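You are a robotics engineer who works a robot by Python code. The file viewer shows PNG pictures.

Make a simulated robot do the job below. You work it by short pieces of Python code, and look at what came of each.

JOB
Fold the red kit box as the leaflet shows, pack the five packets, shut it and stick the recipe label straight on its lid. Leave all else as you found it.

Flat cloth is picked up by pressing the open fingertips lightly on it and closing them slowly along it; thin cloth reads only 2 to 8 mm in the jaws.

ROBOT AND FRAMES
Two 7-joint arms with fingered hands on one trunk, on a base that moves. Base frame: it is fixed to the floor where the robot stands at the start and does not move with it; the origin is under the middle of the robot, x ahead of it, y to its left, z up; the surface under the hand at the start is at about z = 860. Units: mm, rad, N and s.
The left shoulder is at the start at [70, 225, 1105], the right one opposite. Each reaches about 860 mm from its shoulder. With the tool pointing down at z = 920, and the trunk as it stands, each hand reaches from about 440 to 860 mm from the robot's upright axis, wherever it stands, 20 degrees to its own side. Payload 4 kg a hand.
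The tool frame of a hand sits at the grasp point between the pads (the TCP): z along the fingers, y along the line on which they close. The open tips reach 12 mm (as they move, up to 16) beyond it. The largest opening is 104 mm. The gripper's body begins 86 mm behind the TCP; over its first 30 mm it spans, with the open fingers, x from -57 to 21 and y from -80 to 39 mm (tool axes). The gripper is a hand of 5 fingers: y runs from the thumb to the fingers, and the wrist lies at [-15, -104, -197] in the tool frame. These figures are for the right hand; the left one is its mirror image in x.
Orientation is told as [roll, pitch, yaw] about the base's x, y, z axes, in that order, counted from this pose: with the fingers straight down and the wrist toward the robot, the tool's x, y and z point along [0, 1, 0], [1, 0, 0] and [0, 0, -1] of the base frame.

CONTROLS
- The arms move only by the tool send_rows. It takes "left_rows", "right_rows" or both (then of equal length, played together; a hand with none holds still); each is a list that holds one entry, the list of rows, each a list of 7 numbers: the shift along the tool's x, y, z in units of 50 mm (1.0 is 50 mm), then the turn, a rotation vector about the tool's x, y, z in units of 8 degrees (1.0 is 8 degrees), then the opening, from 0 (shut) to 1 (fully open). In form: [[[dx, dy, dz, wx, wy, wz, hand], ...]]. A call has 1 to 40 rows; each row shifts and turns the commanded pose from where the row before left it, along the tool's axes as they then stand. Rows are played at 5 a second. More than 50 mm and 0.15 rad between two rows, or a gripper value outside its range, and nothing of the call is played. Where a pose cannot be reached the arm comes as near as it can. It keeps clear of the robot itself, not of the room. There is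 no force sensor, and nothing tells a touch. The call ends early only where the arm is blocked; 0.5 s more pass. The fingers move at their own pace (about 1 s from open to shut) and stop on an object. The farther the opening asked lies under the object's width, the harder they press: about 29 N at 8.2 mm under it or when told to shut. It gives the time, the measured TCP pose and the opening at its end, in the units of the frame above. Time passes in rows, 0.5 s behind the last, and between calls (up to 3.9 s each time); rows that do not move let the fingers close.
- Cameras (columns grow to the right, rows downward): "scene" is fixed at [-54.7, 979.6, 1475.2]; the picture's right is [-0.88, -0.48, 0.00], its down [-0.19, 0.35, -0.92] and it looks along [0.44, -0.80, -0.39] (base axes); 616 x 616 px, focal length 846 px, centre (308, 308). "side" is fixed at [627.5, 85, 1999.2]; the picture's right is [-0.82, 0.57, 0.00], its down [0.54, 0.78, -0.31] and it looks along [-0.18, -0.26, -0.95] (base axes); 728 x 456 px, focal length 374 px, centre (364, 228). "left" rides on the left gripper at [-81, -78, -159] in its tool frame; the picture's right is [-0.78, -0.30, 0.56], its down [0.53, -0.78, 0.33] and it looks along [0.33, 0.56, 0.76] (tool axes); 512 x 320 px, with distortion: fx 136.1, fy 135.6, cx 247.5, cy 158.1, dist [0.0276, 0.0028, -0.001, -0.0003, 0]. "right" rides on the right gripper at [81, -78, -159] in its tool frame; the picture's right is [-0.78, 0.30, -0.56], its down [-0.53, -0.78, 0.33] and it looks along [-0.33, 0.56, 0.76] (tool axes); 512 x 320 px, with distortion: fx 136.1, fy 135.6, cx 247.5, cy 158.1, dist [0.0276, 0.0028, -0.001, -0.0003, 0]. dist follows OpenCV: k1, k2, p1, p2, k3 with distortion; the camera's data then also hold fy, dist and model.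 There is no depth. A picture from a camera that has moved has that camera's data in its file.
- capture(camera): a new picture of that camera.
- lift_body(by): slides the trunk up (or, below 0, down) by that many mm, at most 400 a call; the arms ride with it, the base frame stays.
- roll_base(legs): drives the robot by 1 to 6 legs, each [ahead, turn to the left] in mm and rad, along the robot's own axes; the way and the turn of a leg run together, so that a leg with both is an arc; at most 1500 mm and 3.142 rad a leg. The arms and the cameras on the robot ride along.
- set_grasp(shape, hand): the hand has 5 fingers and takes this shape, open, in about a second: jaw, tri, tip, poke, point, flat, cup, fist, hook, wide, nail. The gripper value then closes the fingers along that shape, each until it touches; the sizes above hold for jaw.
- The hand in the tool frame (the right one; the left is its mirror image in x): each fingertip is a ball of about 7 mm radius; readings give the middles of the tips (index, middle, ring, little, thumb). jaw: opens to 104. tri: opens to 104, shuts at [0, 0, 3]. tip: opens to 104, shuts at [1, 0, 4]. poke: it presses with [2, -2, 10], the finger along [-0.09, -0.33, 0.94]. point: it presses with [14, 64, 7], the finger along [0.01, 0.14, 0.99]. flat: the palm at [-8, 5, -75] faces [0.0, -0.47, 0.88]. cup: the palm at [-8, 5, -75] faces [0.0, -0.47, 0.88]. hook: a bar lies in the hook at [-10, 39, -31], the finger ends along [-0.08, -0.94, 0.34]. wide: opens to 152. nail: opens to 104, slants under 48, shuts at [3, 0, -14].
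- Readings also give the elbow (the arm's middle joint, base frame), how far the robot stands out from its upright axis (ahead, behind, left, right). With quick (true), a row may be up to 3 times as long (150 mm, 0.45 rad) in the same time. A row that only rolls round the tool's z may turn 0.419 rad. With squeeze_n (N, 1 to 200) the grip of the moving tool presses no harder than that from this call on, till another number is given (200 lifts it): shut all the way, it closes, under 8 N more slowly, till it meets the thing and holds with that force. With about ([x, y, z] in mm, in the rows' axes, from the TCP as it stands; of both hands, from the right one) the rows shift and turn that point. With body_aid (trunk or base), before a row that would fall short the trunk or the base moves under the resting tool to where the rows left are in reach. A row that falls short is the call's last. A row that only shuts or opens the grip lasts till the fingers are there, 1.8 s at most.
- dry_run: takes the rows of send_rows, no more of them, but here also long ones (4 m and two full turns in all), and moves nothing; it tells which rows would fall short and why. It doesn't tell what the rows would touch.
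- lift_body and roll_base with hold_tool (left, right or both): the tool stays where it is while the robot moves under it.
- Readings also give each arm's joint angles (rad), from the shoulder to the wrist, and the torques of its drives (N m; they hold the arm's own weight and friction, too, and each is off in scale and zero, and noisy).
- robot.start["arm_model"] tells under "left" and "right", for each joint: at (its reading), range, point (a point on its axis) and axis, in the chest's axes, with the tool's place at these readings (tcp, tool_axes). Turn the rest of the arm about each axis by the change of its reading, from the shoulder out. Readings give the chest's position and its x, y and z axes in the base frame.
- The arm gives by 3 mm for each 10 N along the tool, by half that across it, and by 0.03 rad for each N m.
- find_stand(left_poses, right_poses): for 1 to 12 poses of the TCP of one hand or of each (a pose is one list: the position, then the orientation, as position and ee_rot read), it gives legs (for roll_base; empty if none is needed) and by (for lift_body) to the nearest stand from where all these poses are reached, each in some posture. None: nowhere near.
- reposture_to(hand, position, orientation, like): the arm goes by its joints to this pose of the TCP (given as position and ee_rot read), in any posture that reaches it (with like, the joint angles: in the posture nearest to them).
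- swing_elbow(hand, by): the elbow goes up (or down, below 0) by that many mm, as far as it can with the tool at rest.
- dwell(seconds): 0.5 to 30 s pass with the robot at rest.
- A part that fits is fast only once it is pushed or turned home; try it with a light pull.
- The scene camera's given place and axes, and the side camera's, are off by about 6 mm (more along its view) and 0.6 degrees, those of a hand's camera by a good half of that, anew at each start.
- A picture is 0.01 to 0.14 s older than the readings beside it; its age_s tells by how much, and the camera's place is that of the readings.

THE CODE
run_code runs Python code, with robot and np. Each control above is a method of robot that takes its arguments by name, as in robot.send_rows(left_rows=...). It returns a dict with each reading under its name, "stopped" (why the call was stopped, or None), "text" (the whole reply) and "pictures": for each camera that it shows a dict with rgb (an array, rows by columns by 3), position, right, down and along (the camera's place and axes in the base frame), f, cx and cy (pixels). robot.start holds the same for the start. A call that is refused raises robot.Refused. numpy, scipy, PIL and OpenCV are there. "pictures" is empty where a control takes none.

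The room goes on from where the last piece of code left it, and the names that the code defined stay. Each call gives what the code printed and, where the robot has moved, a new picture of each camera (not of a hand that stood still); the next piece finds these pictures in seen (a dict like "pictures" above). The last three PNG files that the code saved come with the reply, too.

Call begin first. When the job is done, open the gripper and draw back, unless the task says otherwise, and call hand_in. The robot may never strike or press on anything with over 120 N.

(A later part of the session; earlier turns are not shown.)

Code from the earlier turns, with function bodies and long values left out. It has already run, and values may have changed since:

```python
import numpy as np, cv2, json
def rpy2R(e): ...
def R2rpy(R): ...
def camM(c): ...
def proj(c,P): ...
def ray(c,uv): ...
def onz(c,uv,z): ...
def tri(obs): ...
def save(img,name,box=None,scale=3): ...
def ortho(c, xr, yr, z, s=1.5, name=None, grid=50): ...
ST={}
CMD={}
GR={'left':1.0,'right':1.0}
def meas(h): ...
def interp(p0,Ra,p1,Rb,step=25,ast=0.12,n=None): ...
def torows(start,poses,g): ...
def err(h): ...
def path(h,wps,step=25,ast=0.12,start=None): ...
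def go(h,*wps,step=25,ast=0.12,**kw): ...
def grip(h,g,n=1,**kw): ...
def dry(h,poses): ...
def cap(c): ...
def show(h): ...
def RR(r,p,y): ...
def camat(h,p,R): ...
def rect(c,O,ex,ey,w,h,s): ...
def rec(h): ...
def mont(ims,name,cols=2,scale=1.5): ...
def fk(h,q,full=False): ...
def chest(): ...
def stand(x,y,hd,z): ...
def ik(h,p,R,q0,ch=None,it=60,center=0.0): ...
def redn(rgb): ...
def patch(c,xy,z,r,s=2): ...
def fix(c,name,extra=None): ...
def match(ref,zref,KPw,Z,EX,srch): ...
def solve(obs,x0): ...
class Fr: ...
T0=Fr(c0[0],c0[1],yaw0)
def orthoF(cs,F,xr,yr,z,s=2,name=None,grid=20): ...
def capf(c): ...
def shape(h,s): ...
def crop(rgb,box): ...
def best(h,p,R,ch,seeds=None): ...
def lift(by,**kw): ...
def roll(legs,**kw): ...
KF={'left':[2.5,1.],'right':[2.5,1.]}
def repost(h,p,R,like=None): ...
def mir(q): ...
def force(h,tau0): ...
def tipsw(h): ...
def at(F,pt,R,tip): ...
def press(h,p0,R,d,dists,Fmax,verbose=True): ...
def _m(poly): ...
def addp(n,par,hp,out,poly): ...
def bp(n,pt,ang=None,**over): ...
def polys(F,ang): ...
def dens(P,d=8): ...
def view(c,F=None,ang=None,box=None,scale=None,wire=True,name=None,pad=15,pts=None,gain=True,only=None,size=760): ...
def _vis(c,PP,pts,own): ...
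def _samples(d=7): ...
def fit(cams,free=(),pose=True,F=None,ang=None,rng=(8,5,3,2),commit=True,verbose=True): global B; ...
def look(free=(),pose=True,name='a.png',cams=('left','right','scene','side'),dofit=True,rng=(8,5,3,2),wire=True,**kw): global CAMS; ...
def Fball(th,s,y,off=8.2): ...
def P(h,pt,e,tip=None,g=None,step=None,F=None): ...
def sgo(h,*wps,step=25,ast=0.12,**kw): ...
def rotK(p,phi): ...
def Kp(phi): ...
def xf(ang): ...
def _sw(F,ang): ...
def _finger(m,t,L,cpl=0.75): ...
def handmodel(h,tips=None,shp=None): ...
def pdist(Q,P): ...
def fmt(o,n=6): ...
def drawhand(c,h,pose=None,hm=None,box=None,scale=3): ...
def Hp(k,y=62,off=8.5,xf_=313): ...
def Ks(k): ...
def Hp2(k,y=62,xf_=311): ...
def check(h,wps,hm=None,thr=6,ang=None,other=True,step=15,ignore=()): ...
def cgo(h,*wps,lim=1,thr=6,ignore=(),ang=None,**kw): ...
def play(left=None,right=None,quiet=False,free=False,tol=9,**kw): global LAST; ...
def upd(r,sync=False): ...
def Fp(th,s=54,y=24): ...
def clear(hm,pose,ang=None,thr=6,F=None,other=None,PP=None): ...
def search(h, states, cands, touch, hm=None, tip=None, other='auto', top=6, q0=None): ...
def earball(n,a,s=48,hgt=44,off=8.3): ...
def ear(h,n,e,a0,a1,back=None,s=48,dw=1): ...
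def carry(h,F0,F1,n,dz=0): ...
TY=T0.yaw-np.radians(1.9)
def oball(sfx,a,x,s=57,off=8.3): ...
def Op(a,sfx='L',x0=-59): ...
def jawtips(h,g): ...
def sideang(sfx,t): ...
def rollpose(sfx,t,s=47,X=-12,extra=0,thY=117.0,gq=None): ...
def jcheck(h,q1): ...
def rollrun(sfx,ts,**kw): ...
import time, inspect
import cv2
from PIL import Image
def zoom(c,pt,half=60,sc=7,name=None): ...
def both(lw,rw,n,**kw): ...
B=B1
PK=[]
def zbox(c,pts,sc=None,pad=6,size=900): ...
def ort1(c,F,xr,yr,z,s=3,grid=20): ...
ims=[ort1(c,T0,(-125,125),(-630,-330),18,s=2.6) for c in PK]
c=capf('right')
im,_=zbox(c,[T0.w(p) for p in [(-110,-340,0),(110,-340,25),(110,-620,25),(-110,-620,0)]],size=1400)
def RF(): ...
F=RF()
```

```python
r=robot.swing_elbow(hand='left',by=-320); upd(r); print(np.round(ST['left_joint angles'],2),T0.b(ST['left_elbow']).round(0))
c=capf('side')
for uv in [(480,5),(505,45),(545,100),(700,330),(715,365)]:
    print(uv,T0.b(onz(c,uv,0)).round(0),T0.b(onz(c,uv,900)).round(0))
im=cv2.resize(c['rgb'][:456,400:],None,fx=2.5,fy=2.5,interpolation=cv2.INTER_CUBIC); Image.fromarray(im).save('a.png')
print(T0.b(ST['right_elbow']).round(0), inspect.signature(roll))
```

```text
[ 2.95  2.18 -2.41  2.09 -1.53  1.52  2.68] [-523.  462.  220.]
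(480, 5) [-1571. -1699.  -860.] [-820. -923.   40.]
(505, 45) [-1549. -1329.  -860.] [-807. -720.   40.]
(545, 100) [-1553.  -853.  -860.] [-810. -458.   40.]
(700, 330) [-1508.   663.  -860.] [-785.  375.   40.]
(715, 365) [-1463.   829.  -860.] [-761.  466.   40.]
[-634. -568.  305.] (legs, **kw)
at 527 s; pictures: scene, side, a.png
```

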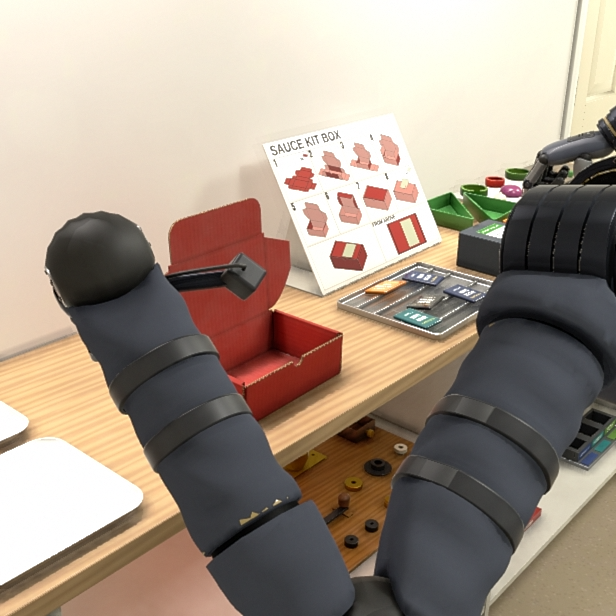

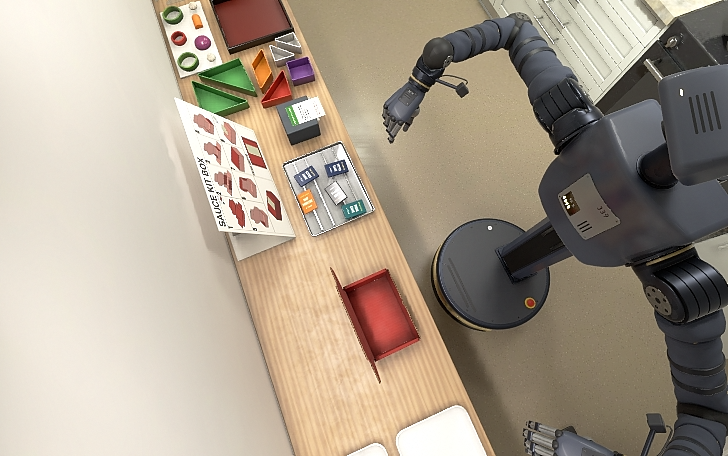

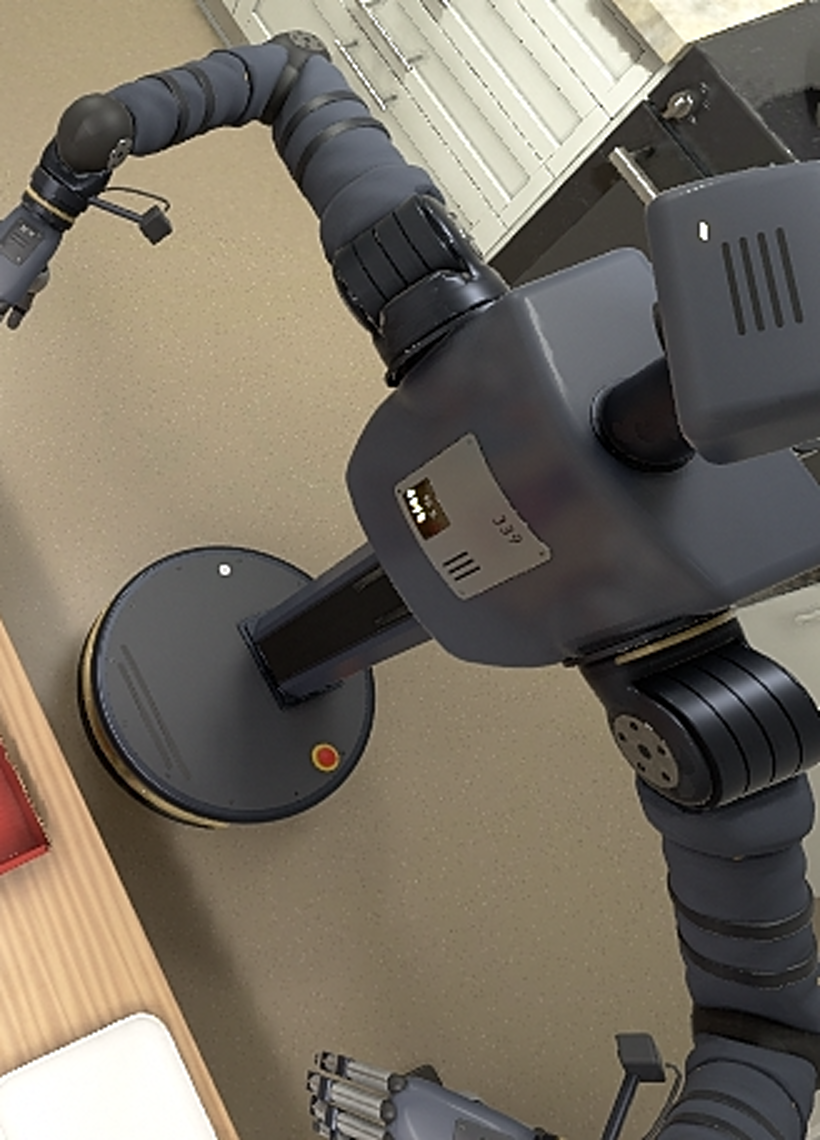

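```python
def drive(X,Y,back=200,hd=None):
    hd=TY if hd is None else hd
    x,y,h0=ST['robot x, y, heading']; tgt=T0.w([X,Y,0])[:2]
    p=np.array([x,y])-back*np.array([np.cos(h0),np.sin(h0)]); d=tgt-p; a=np.arctan2(d[1],d[0])
    legs=[[-back,0],[0,float(a-h0)],[float(np.linalg.norm(d)),0],[0,float(hd-a)]]; print(np.round(legs,2))
    roll(legs)
    for h in ('left','right'): KF[h][0]=3
    x,y,h0=ST['robot x, y, heading']; print('base',T0.b([x,y,860]).round(0),h0,ST['stopped'])
lift(120)
drive(-525,-205)
for h in ('left','right'): show(h)
```

```text
[[-200.      0.  ]
 [   0.     -0.53]
 [ 329.51    0.  ]
 [   0.      0.54]]
base [-23.4, -29.9, -0.196] in T0 [-525. -205.] -1.2571416098270236
base [-525. -205.    0.] -0.196 None
left [440.7, 287.5, 1210.6] [-0.001, -0.172, -0.89] q [2.951, 2.173, -2.416, 2.084, -1.525, 1.52, 2.683] elbow [124.0, 458.4, 1199.9]
right [282.4, -493.3, 1207.9] [0.002, -0.173, 0.243] q [-0.82, 1.138, 1.066, 2.225, 1.585, -1.093, -0.169] elbow [-139.8, -546.5, 1287.1]
at 536 s; pictures: scene, right, left, side
```

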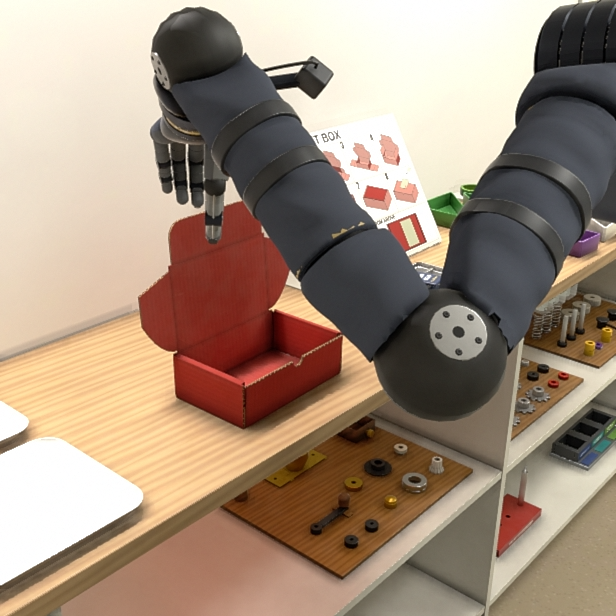

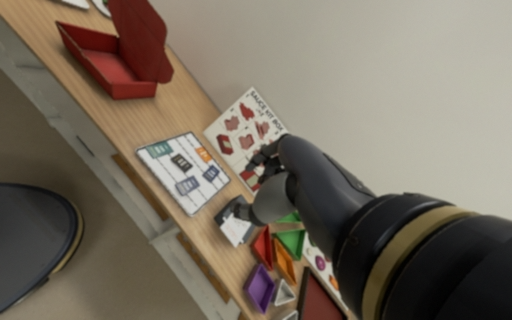

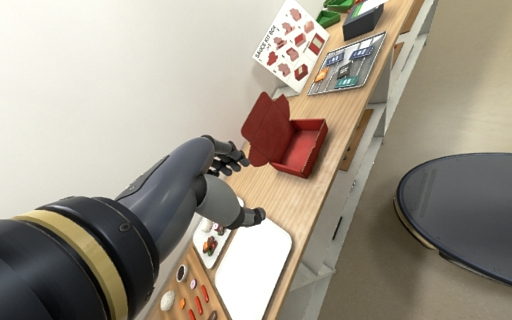

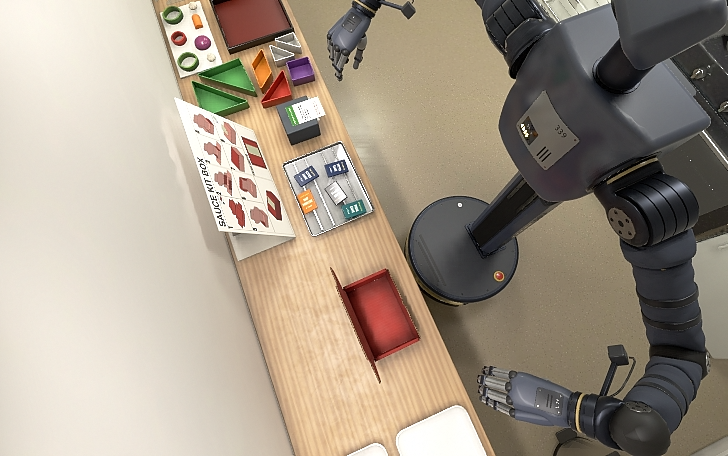

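```python
lift(-170)
for h in ('left','right'): KF[h][0]=3
shape('right','tri'); grip('right',0.6)
sgo('right',(T0.w([-90,-540,150]),T0.r(0,-5,50),0.6),(T0.w([-51,-533,90]),T0.r(0,0,84),0.6),free=True)
c=capf('right'); print(np.round(ST['right_joint angles'],2),T0.b(ST['right_elbow']).round(0))
cs=capf('side'); cl=capf('left')
def ortp(c,pts=(),z=17.5,xr=(-125,125),yr=(-630,-330),s=3,F=None):
    F=F or T0; im=ort1(c,F,xr,yr,z,s)
    for poly in pts:
        u=np.array([[(yr[1]-p[1])*s,(xr[1]-p[0])*s] for p in poly]); cv2.polylines(im,[np.round(u*8).astype(np.int32)],True,(255,0,255),1,cv2.LINE_AA,3)
    return im
def rect(x,y,a,L=70,W=45):
    a=np.radians(a); e=np.array([np.cos(a),np.sin(a)]); n=np.array([-e[1],e[0]]); return [np.array([x,y])+e*i*L/2+n*j*W/2 for i,j in ((1,1),(1,-1),(-1,-1),(-1,1))]
PKT={'green':(-47,-376.5,-4.5),'black':(-17.5,-450,99.5),'blue2':(-54,-533,-6),'blue1':(47,-546.5,8),'orange':(78,-462,91)}
Image.fromarray(np.hstack([ortp(c,[rect(*v) for v in PKT.values()],s=2.6),ortp(cl,[rect(*v) for v in PKT.values()],s=2.6)])).save('a.png')
```

```text
right at [-160.6 -564.6  178.2] err [ 0.1  1.2 -0.6] [ 0.001  0.002 -0.002] w 59.5
right at [ -69.6 -487.    89.6] err [-0.8  2.4 -0.4] [ 0.001  0.004 -0.002] w 62.0
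[-1.09  2.03  0.73  1.63  2.48 -0.96 -1.46] [-320. -722.  407.]
at 543 s; pictures: scene, right, left, side, a.png
```

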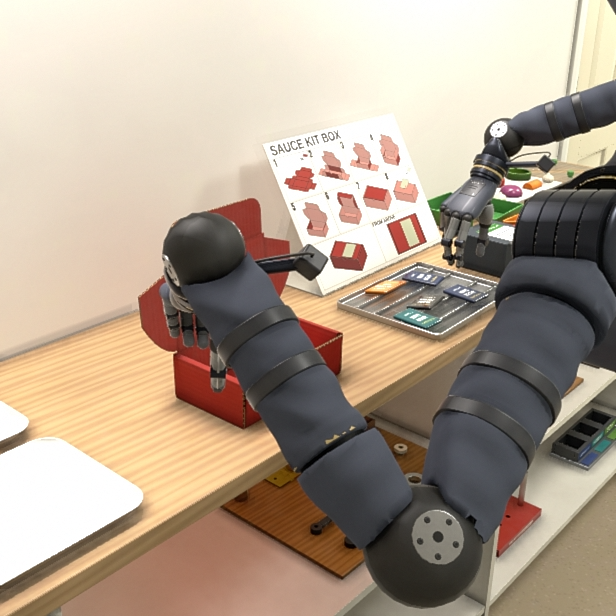

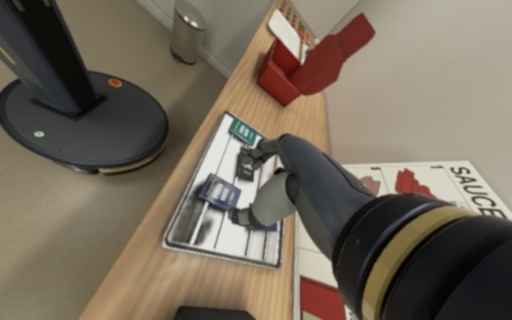

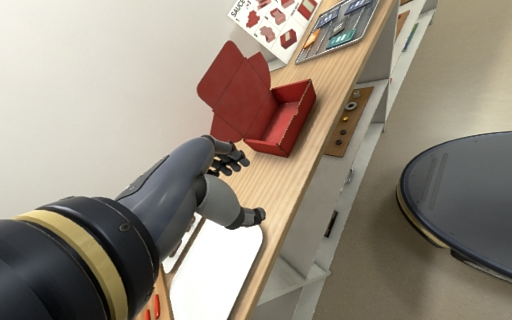

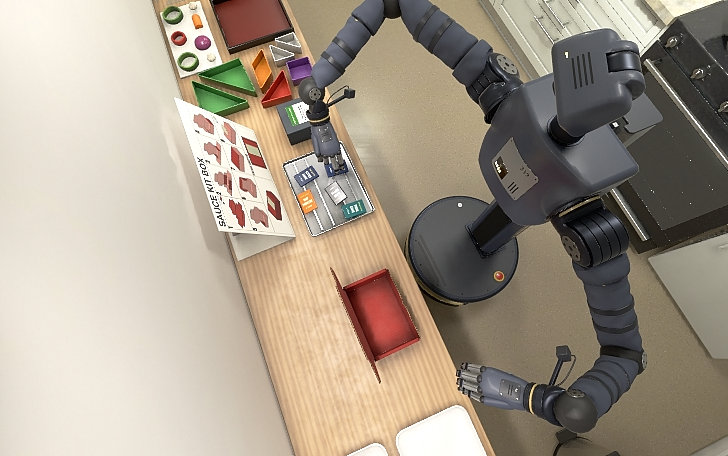

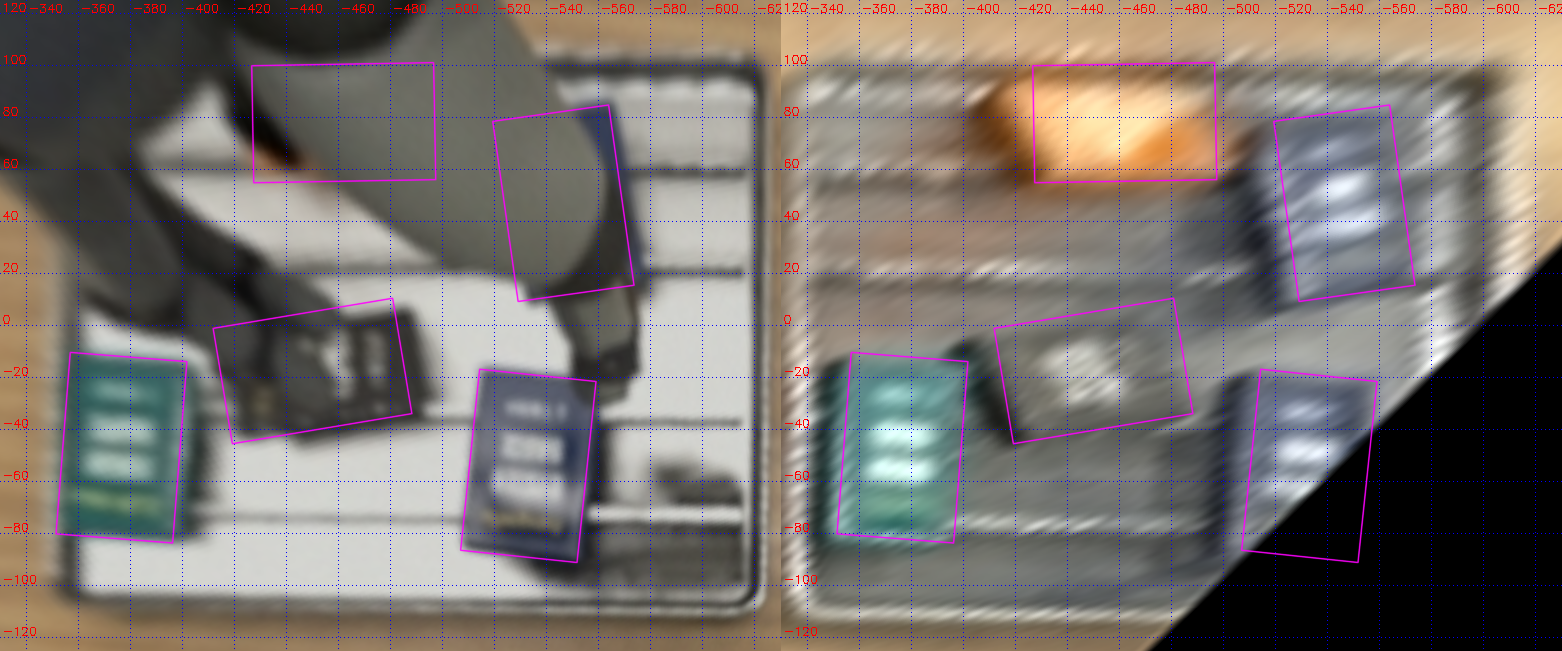

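```python
R=T0.r(0,0,84)
wps=[(T0.w([-51,-535,18]),R,0.6),(T0.w([-51,-535,110]),R,0.6),(B.w([0,-120,115]),B.r(0,0,88),0.6),(B.w([10,30,110]),B.r(0,0,88),0.6),(B.w([10,30,16]),B.r(0,0,88),0.6)]
ps=path('right',wps,50,0.15); print(len(ps)); print(dry('right',ps))
```

```text
18
right hand would fall short: row 9, 10, 11, 12, 13, 14, 15, 16, 17, 18 (row 9: joint 1, 2 at its end (1 is at the shoulder); short by 4.0 mm and 0.0 rad; another posture of the arm reaches the last pose; with body_aid the robot looks for a place from which the rows are in reach)
right fingertips at the last pose, as now bent (base frame): [[552.0, 104.0, 871.0], [570.0, 100.0, 871.0], [576.0, 52.0, 930.0], [588.0, 49.0, 936.0], [545.0, 26.0, 872.0]]
at 543 s; pictures: scene, side
```

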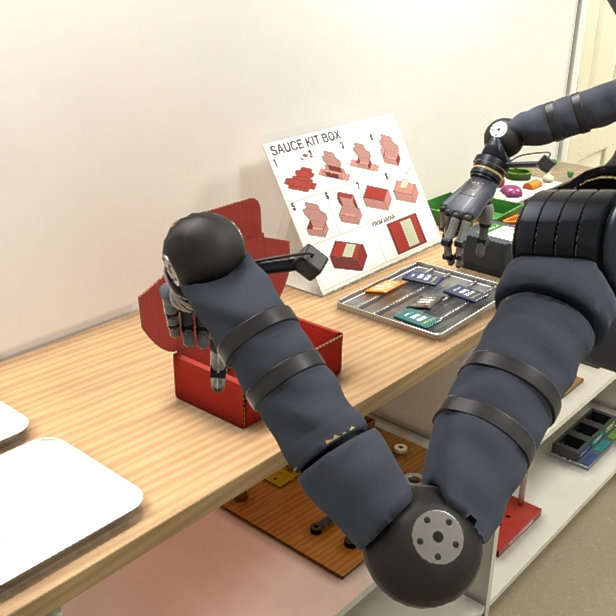

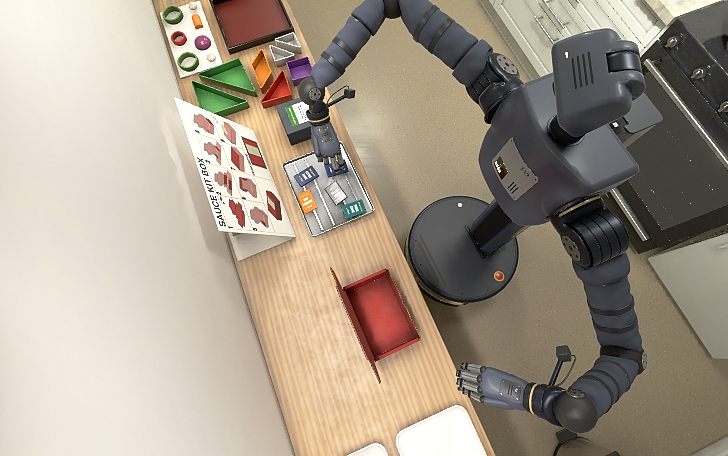

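```python
def shoulder(h):
    sg=1 if h=='left' else -1; F=RF(); c=np.array(ST['chest position']); return c+F.R@np.array([69.8,sg*224.8,0])
def fixpose(h,fw=318,dz=0,e=(0,-10,60)):
    sg=1 if h=='left' else -1; F=RF(); W=shoulder(h)+F.R@np.array([fw,sg*330,dz]); R=F.r(e[0],e[1],-sg*e[2])
    return (W-R@np.array([15*sg,-104,-197]),R,None)
w=fixpose('right'); print(T0.b(w[0]).round(0))
sgo('right',(T0.w([-60,-560,175]),T0.r(0,-5,75),0.6),(w[0],w[1],0.6),free=True)
print(np.round(ST['right_joint angles'],2),T0.b(ST['right_elbow']).round(0),T0.b(shoulder('right')).round(0))
r=robot.swing_elbow(hand='right',by=-300); upd(r)
print(np.round(ST['right_joint angles'],2),T0.b(ST['right_elbow']).round(0))
```

```text
[ -95. -642.  171.]
right at [-112.8 -597.6  168. ] err [ 0.3  0.5 -3.1] [0.    0.005 0.002] w 62.0
[-0.69  1.51  0.73  1.68  2.25 -1.19 -1.11] [-464. -760.  331.] [-462. -427.  347.]
[ 0.39  0.77  0.48  1.67  1.5  -1.98 -0.88] [-362. -666.  139.]
at 547 s; pictures: scene, right, side
```

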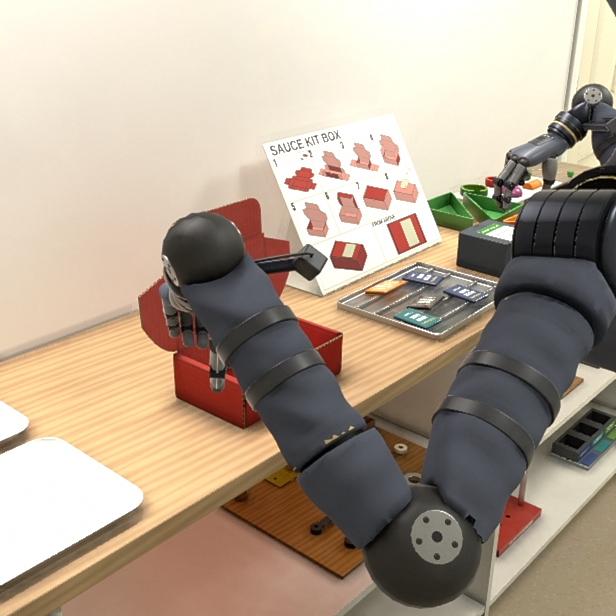

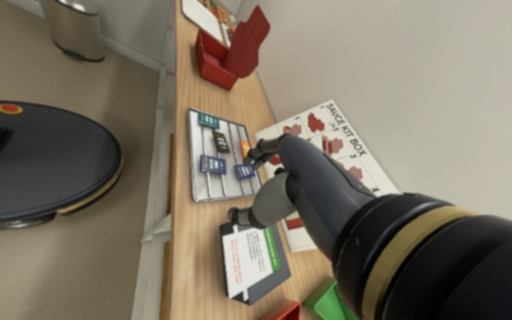

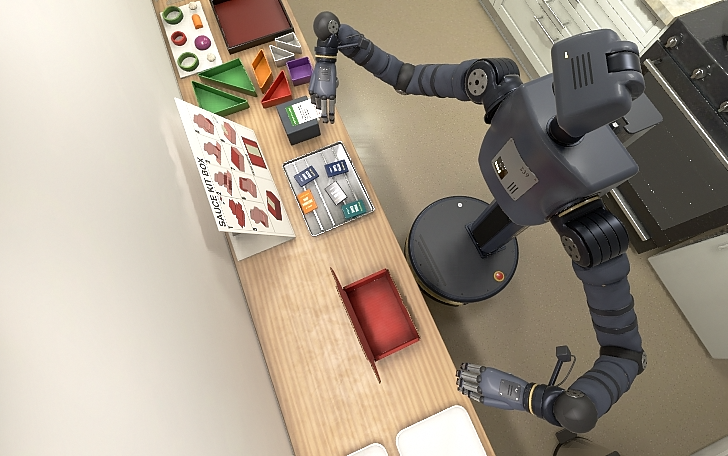

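```python
LB=[capf('right')]
R=T0.r(0,0,84)
sgo('right',(T0.w([-60,-560,130]),T0.r(0,-3,78),0.6),(T0.w([-50.5,-534,45]),R,0.6),free=True)
print(np.round(ST['right_joint angles'],2),T0.b(ST['right_elbow']).round(0))
c=capf('right')
print([T0.b(t).round(1) for t in tipsw('right')])
Image.fromarray(ortp(c,[rect(*v) for v in PKT.values()],s=4,xr=(-120,60),yr=(-630,-400))).save('a.png')
wps=[(T0.w([-51,-535,18]),R,0.6),(T0.w([-51,-535,110]),R,0.6),(B.w([0,-120,115]),B.r(0,0,88),0.6),(B.w([10,30,110]),B.r(0,0,88),0.6),(B.w([10,30,16]),B.r(0,0,88),0.6)]
ps=path('right',wps,50,0.15); print(len(ps)); print(dry('right',ps))
```

```text
right at [ -69.7 -490.3   47.9] err [-1.4  0.1  2.9] [0.003 0.002 0.003] w 62.0
[ 0.49  0.83 -0.23  1.59  1.52 -1.68 -1.17] [-343. -672.  156.]
[array([ -56.5, -495.8,   44.2]), array([ -39.4, -496.6,   44. ]), array([ -27.4, -543.2,  102.9]), array([ -15.6, -545.7,  109.1]), array([ -55.6, -572.3,   45. ])]
Traceback (most recent call last):
  File "code102", line 7, in <module>
    Image.fromarray(ortp(c,[rect(*v) for v in PKT.values()],s=4,xr=(-120,60),yr=(-630,-400))).save('a.png')
                    ~~~~^^^^^^^^^^^^^^^^^^^^^^^^^^^^^^^^^^^^^^^^^^^^^^^^^^^^^^^^^^^^^^^^^^^^
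  File "code99", line 8, in ortp
    F=F or T0; im=ort1(c,F,xr,yr,z,s)
                  ~~~~^^^^^^^^^^^^^^^
  File "code94", line 17, in ort1
    r=int((xr[1]-x)*s); im[r,::4]=(0,0,255); cv2.putText(im,str(int(x)),(2,r-2),0,0.4,(255,0,0),1)
                        ~~^^^^^^^
IndexError: index 720 is out of bounds for axis 0 with size 720
at 549 s; pictures: scene, right, side
```

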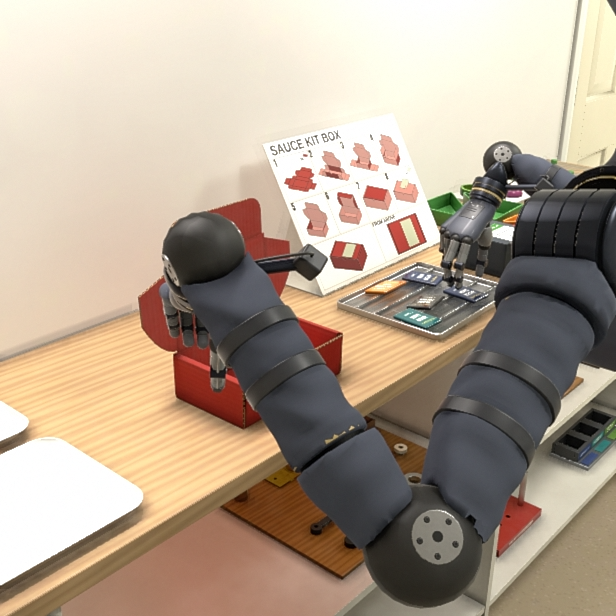

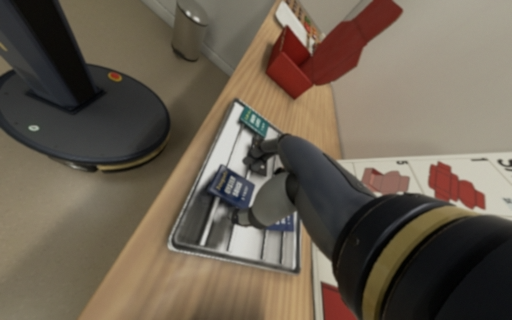

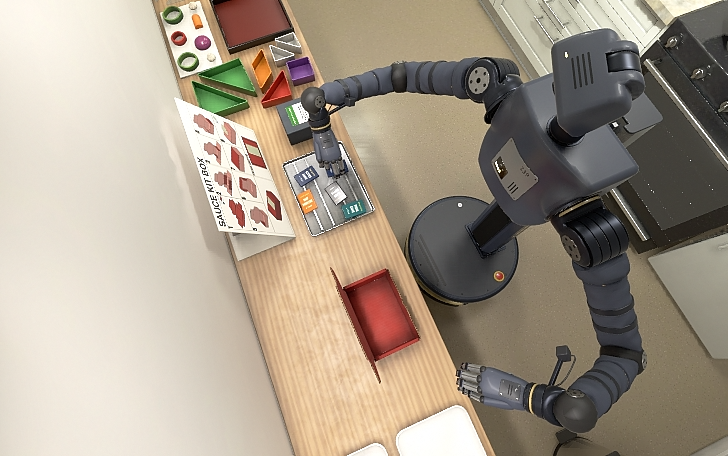

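```python
def ort1(c,F,xr,yr,z,s=3,grid=20):
    xs=np.arange(xr[1],xr[0],-1/s); ys=np.arange(yr[1],yr[0],-1/s)
    Y,X=np.meshgrid(ys,xs); Pw=F.o+np.stack([X,Y,np.full_like(X,z)],-1).reshape(-1,3)@F.R.T
    u=np.asarray(proj(c,Pw)).reshape(len(xs),len(ys),2).astype(np.float32)
    im=np.ascontiguousarray(cv2.remap(c['rgb'],u[...,0],u[...,1],cv2.INTER_CUBIC))
    if grid:
        for x in np.arange(np.ceil(xr[0]/grid)*grid,xr[1],grid):
            r=min(int((xr[1]-x)*s),im.shape[0]-1); im[r,::4]=(0,0,255); cv2.putText(im,str(int(x)),(2,r-2),0,0.4,(255,0,0),1)
        for y in np.arange(np.ceil(yr[0]/grid)*grid,yr[1],grid):
            q=min(int((yr[1]-y)*s),im.shape[1]-1); im[::4,q]=(0,0,255); cv2.putText(im,str(int(y)),(q+2,12),0,0.4,(255,0,0),1)
    return im
def tcpview(h='right',half=45,sc=9):
    c=capf(h); return zoom(c,CMD[h][0],half,sc)
R=T0.r(0,0,84)
go('right',(T0.w([-52.8,-534,36]),R,0.56),free=True)
go('right',(T0.w([-52.8,-534,30]),R,0.56),free=True)
go('right',(T0.w([-52.8,-534,18]),R,0.56),step=6)
print([T0.b(t).round(1) for t in tipsw('right')]); a=tcpview()
grip('right',0.0,3,squeeze_n=7)
print([T0.b(t).round(1) for t in tipsw('right')]); b=tcpview()
go('right',(T0.w([-52.8,-534,50]),R,0.0),step=8); c_=tcpview()
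Image.fromarray(np.hstack([a,b,c_])).resize((1620,540)).save('a.png')
```

```text
right at [ -71.4 -489.9   36.8] err [-0.9  0.5  0.8] [-0.004 -0.003  0.001] w 56.6
right at [ -71.6 -490.5   30.5] err [-1.1 -0.1  0.5] [-0.004 -0.003  0.001] w 58.1
right at [ -69.7 -490.8   16.8] err [ 0.8 -0.4 -1.2] [-0.004 -0.003  0.001] w 58.1
[array([ -57.1, -497.7,   12.2]), array([ -38.8, -499. ,   12.2]), array([ -27.8, -542.9,   71.9]), array([ -16.7, -545.8,   78.6]), array([ -56.1, -571.6,   13.5])]
right at [ -69.7 -490.9   16.7] err [ 0.8 -0.5 -1.3] [-0.004 -0.003  0.001] w 42.4
[array([ -57.4, -506.2,   11.9]), array([ -40.2, -507.7,   12.1]), array([ -28.6, -543.6,   78.8]), array([ -16.2, -545.3,   83.7]), array([ -54.7, -564.9,   14.4])]
right at [ -69.6 -490.1   48.8] err [ 0.9  0.4 -1.2] [0.004 0.003 0.001] w 42.8
at 555 s; pictures: scene, right, side, a.png
```

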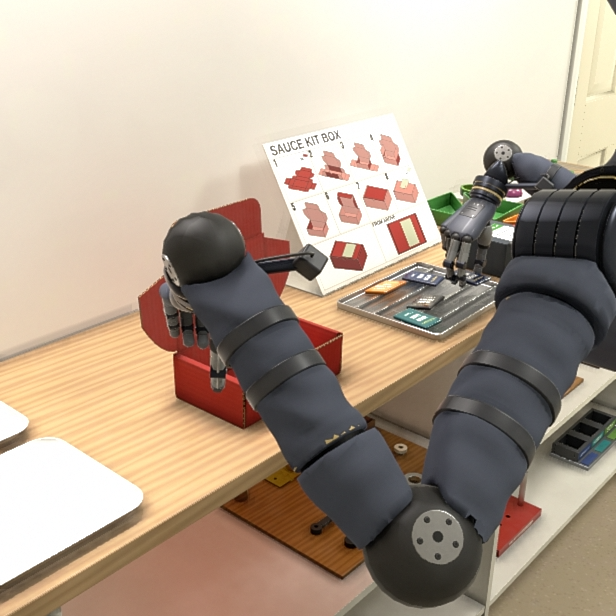

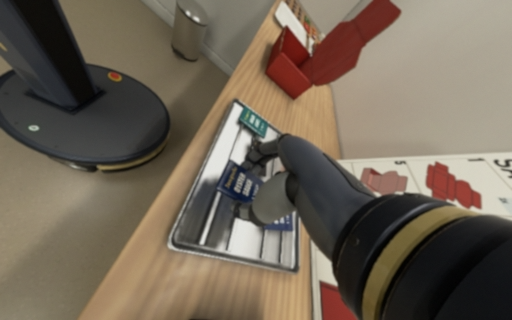

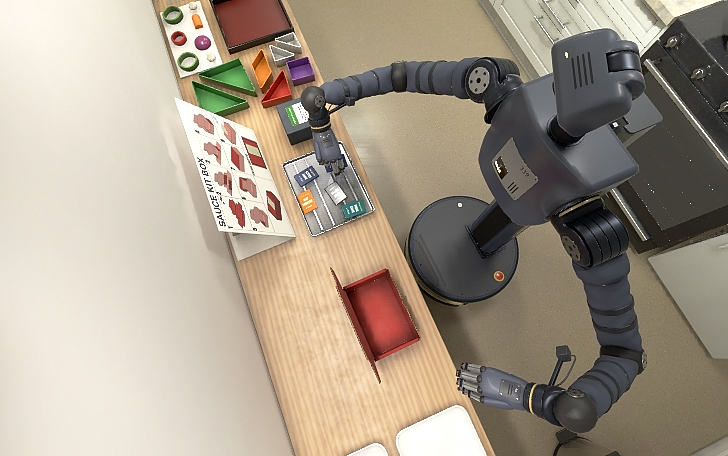

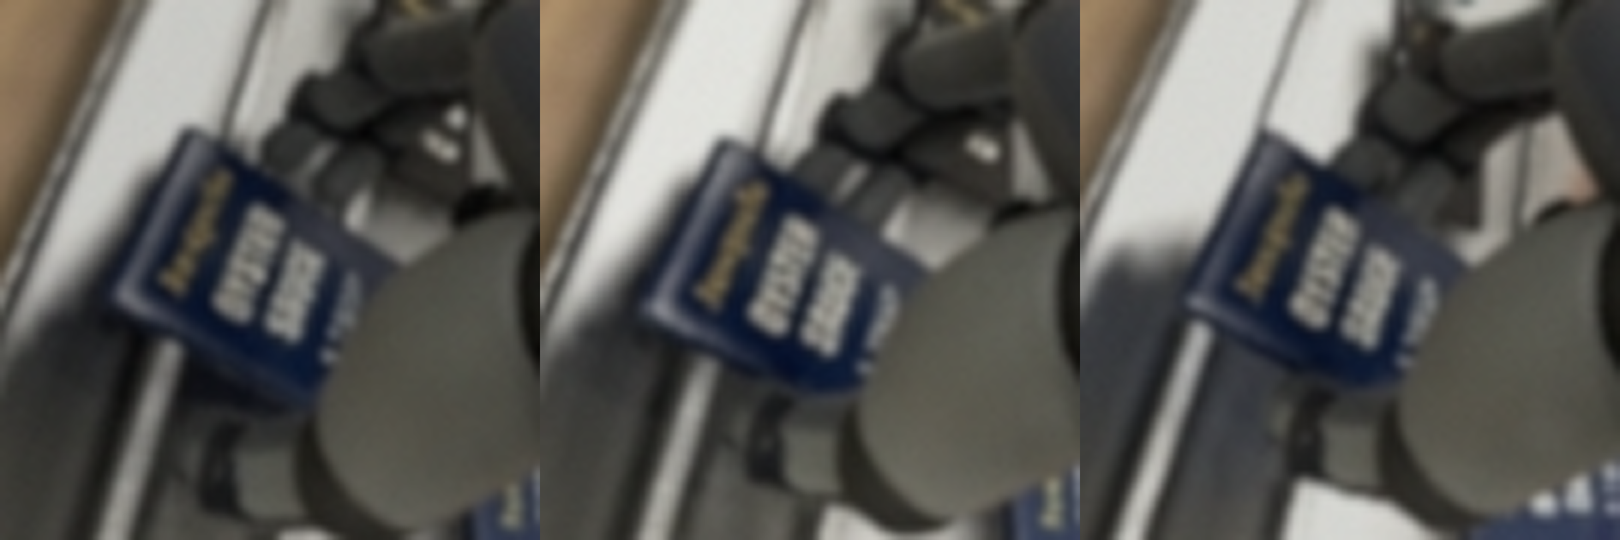

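```python
def place(x,y,z,yaw=90,gopen=0.54,pitch=0):
    p,R0=CMD['right']; Rb=B.r(0,pitch,yaw); g=GR['right']
    sgo('right',(np.r_[p[:2],860+110],R0,g),(B.w([-10,-130,115]),Rb,g),(B.w([x,y,105]),Rb,g),step=30,free=True)
    print('clear',check('right',[(B.w([x,y,z]),Rb,g)],thr=7,ignore=('base','table')))
    if check('right',[(B.w([x,y,z]),Rb,g)],thr=0,ignore=('base','table'))<1.5: raise RuntimeError('tight')
    sgo('right',(B.w([x,y,z+20]),Rb,g),(B.w([x,y,z]),Rb,g,6),step=20)
    grip('right',gopen,2)
    sgo('right',(B.w([x,y,z+25]),Rb,gopen,10),(B.w([x-5,y,115]),Rb,gopen),free=True)
place(2,36,15.5)
look([],name='b.png',wire=False)
```

```text
right at [ -0.5  38.5 102.5] err [-2.5  2.5 -2.5] [ 0.005 -0.003 -0.001] w 42.8
right clearance: ok
clear 99
right clearance: ok
right at [ 0.8 35.5 15.5] err [-1.2 -0.5  0. ] [ 0.002 -0.003 -0.001] w 42.8
right at [ 0.9 35.2 15.3] err [-1.1 -0.8 -0.2] [ 0.002 -0.003 -0.001] w 56.0
right at [ -2.9  34.3 116.7] err [ 0.1 -1.7  1.7] [ 0.002 -0.003 -0.001] w 56.0
fit Fr(540.4,32.4,-10.31deg) in T0 [ 19.6 -45.8] inl 931 / 1082 {}
at 565 s; pictures: scene, right, side, b.png
```

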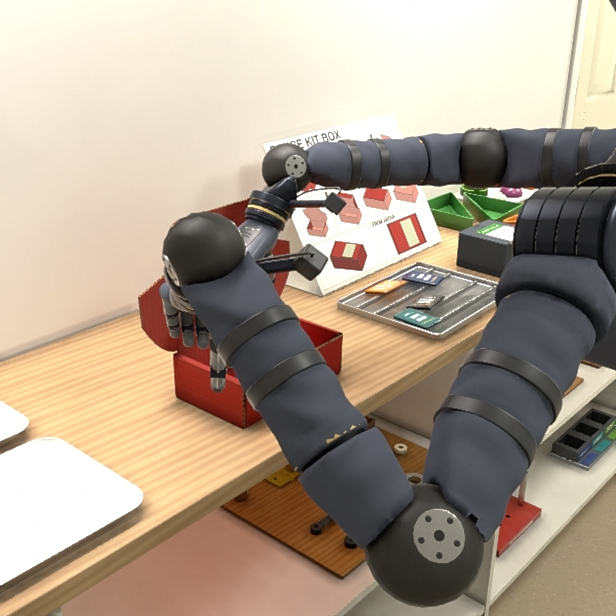

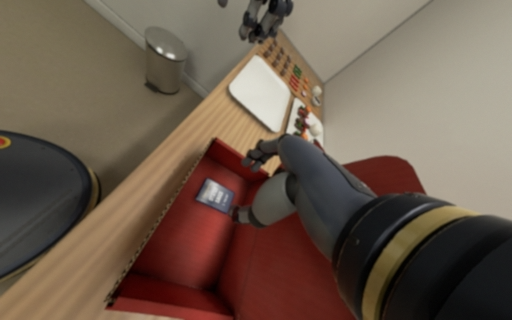

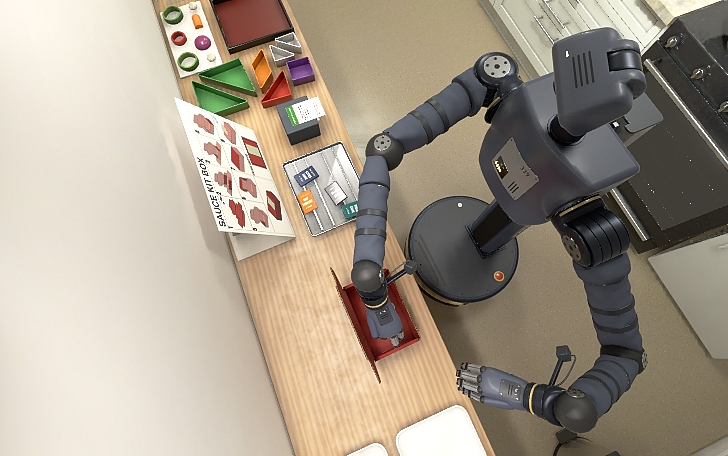

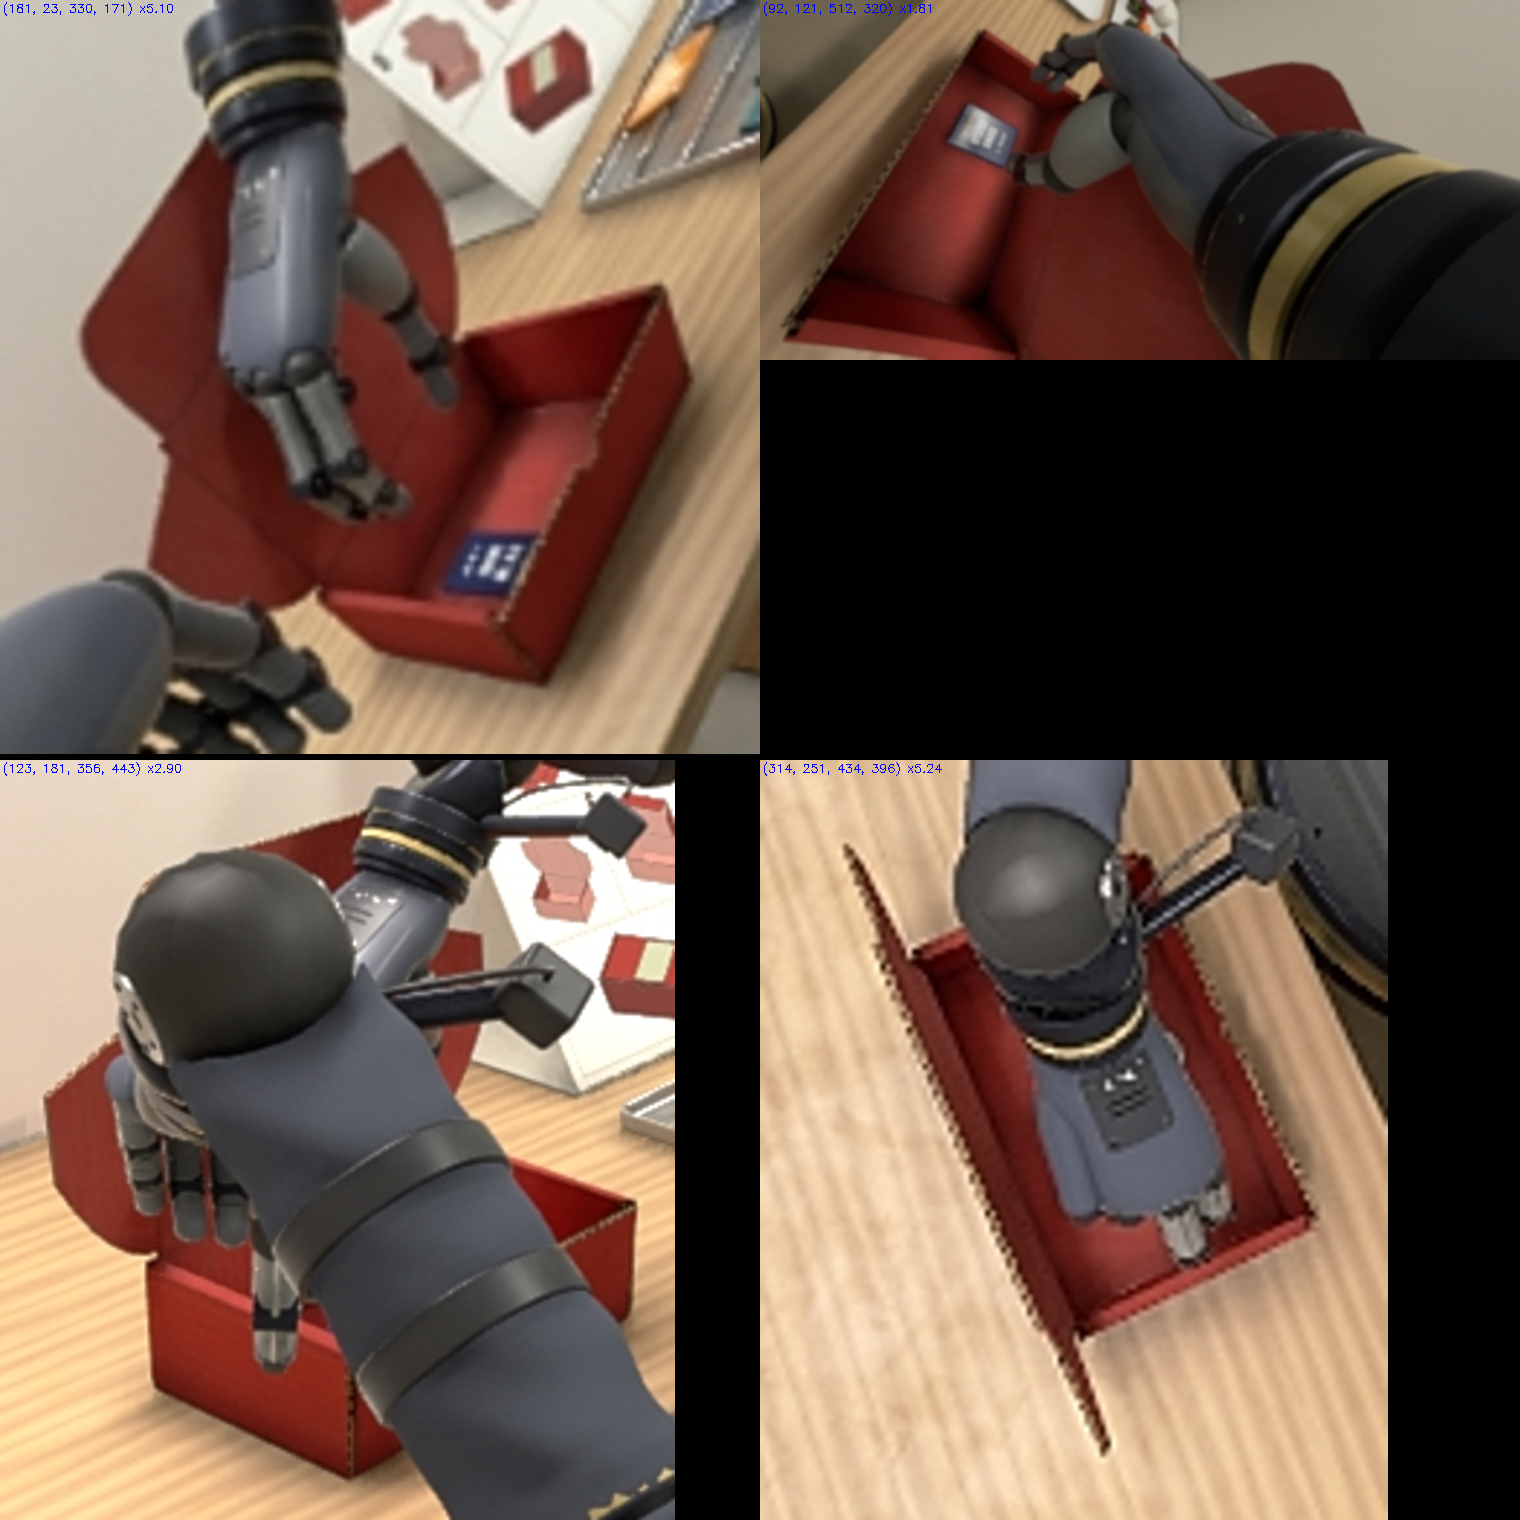

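```python
def hover(x,y,yaw,g,pitch=0,z=40):
    R=T0.r(0,pitch,yaw); p,R0=CMD['right']
    wps=[]
    if B.b(p)[1]>-130: wps.append((B.w([-25,-170,120]),B.r(0,0,85),g))
    wps+=[(T0.w([x,y,110]),R,g),(T0.w([x,y,z+8]),R,g)]
    sgo('right',*wps,step=30,free=True); go('right',(T0.w([x,y,z]),R,g),free=True)
    print(np.round(ST['right_joint angles'],2),[T0.b(t).round(1) for t in tipsw('right')])
    c=capf('right'); im=ortp(c,[rect(*v) for v in PKT.values()],s=4,xr=(x-81,x+81),yr=(y-101,y+101))
    Image.fromarray(im).save('a.png')
def pick(x,y,yaw,z,pitch=0,n=7):
    R=T0.r(0,pitch,yaw); g=GR['right']
    go('right',(T0.w([x,y,30]),R,g),free=True)
    go('right',(T0.w([x,y,z]),R,g),step=6); a=tcpview()
    grip('right',0.0,3,squeeze_n=n); print([T0.b(t).round(1) for t in tipsw('right')]); b=tcpview()
    go('right',(T0.w([x,y,50]),R,0.0),step=8); c_=tcpview()
    Image.fromarray(np.hstack([a,b,c_])).resize((1620,540)).save('a.png')
del PKT['blue2']
hover(51,-547,93,0.58)
```

```text
right at [  36.3 -503.6   49.3] err [ 2.  -2.6  1.3] [0.001 0.002 0.005] w 59.2
right at [  34.9 -501.4   39.5] err [ 0.6 -0.4 -0.5] [0.001 0.004 0.005] w 59.2
[ 1.27  0.81 -1.36  0.92  2.06 -1.46 -1.62] [array([  40.3, -511.3,   35.5]), array([  57.2, -509.6,   35.4]), array([  77.1, -552.9,   95.6]), array([  88.8, -553.4,  101.2]), array([  53.6, -585.4,   35.8])]
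at 570 s; pictures: scene, right, side, a.png
```

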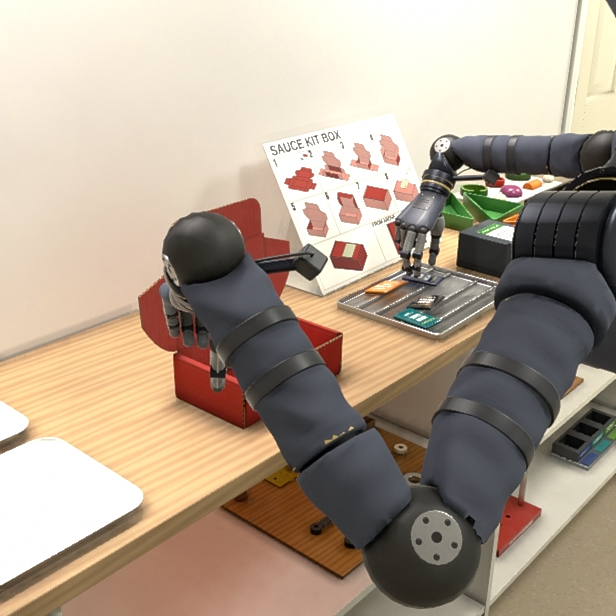

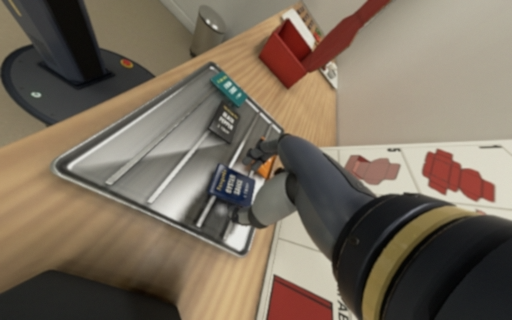

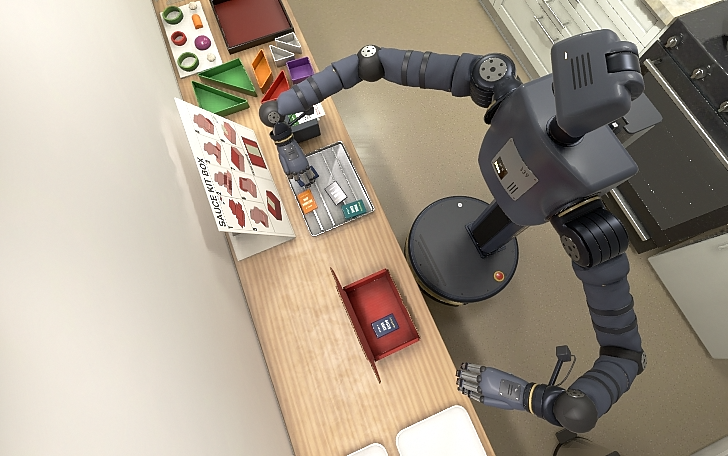

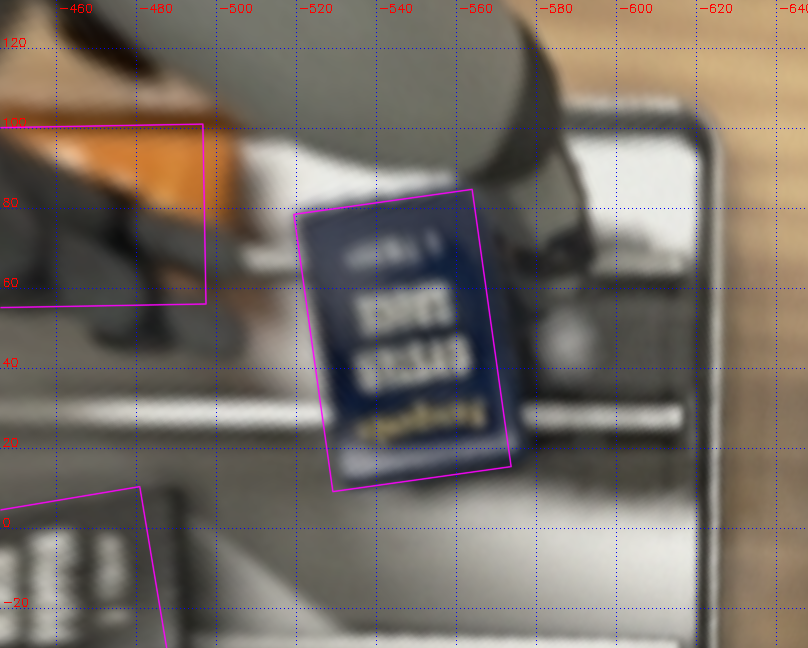

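```python
pick(51.5,-548.5,94,18)
if 38<ST['right_gripper_width']<50: place(2,-24,15.5)
del PKT['blue1']
look([],name='b.png',wire=False)
```

```text
right at [  35.5 -501.8   32. ] err [0.6 0.6 2. ] [ 0.003  0.003 -0.004] w 59.2
right at [  36.  -501.3   17.2] err [ 1.1  1.1 -0.8] [-0.004 -0.001  0.   ] w 59.3
right at [  35.8 -501.4   17.4] err [ 0.9  1.1 -0.6] [-0.004 -0.001  0.   ] w 42.2
[array([  41.9, -519.6,   13.5]), array([  58.7, -517.3,   12.9]), array([  77.3, -553.1,   77.8]), array([  89.6, -551.4,   83.1]), array([  55. , -578.4,   14. ])]
right at [  35.  -502.3   51.7] err [0.1 0.1 1.7] [-0.004 -0.001  0.   ] w 42.0
right at [  3.4 -22.7 100.8] err [ 1.4  1.3 -4.2] [-0.004 -0.001  0.   ] w 42.0
right clearance: ok
clear 99
right clearance: ok
right at [  1.3 -22.8  16.2] err [-0.7  1.2  0.7] [-0.002 -0.001  0.   ] w 41.9
right at [  1.2 -22.4  16.2] err [-0.8  1.6  0.7] [-0.004 -0.001  0.   ] w 58.0
right at [ -5.5 -25.5 113.1] err [-2.6 -1.5 -1.9] [-0.004 -0.003  0.   ] w 57.2
fit Fr(540.4,33.0,-10.56deg) in T0 [ 19.5 -45.2] inl 935 / 1128 {}
at 585 s; pictures: scene, right, side, a.png, b.png
```

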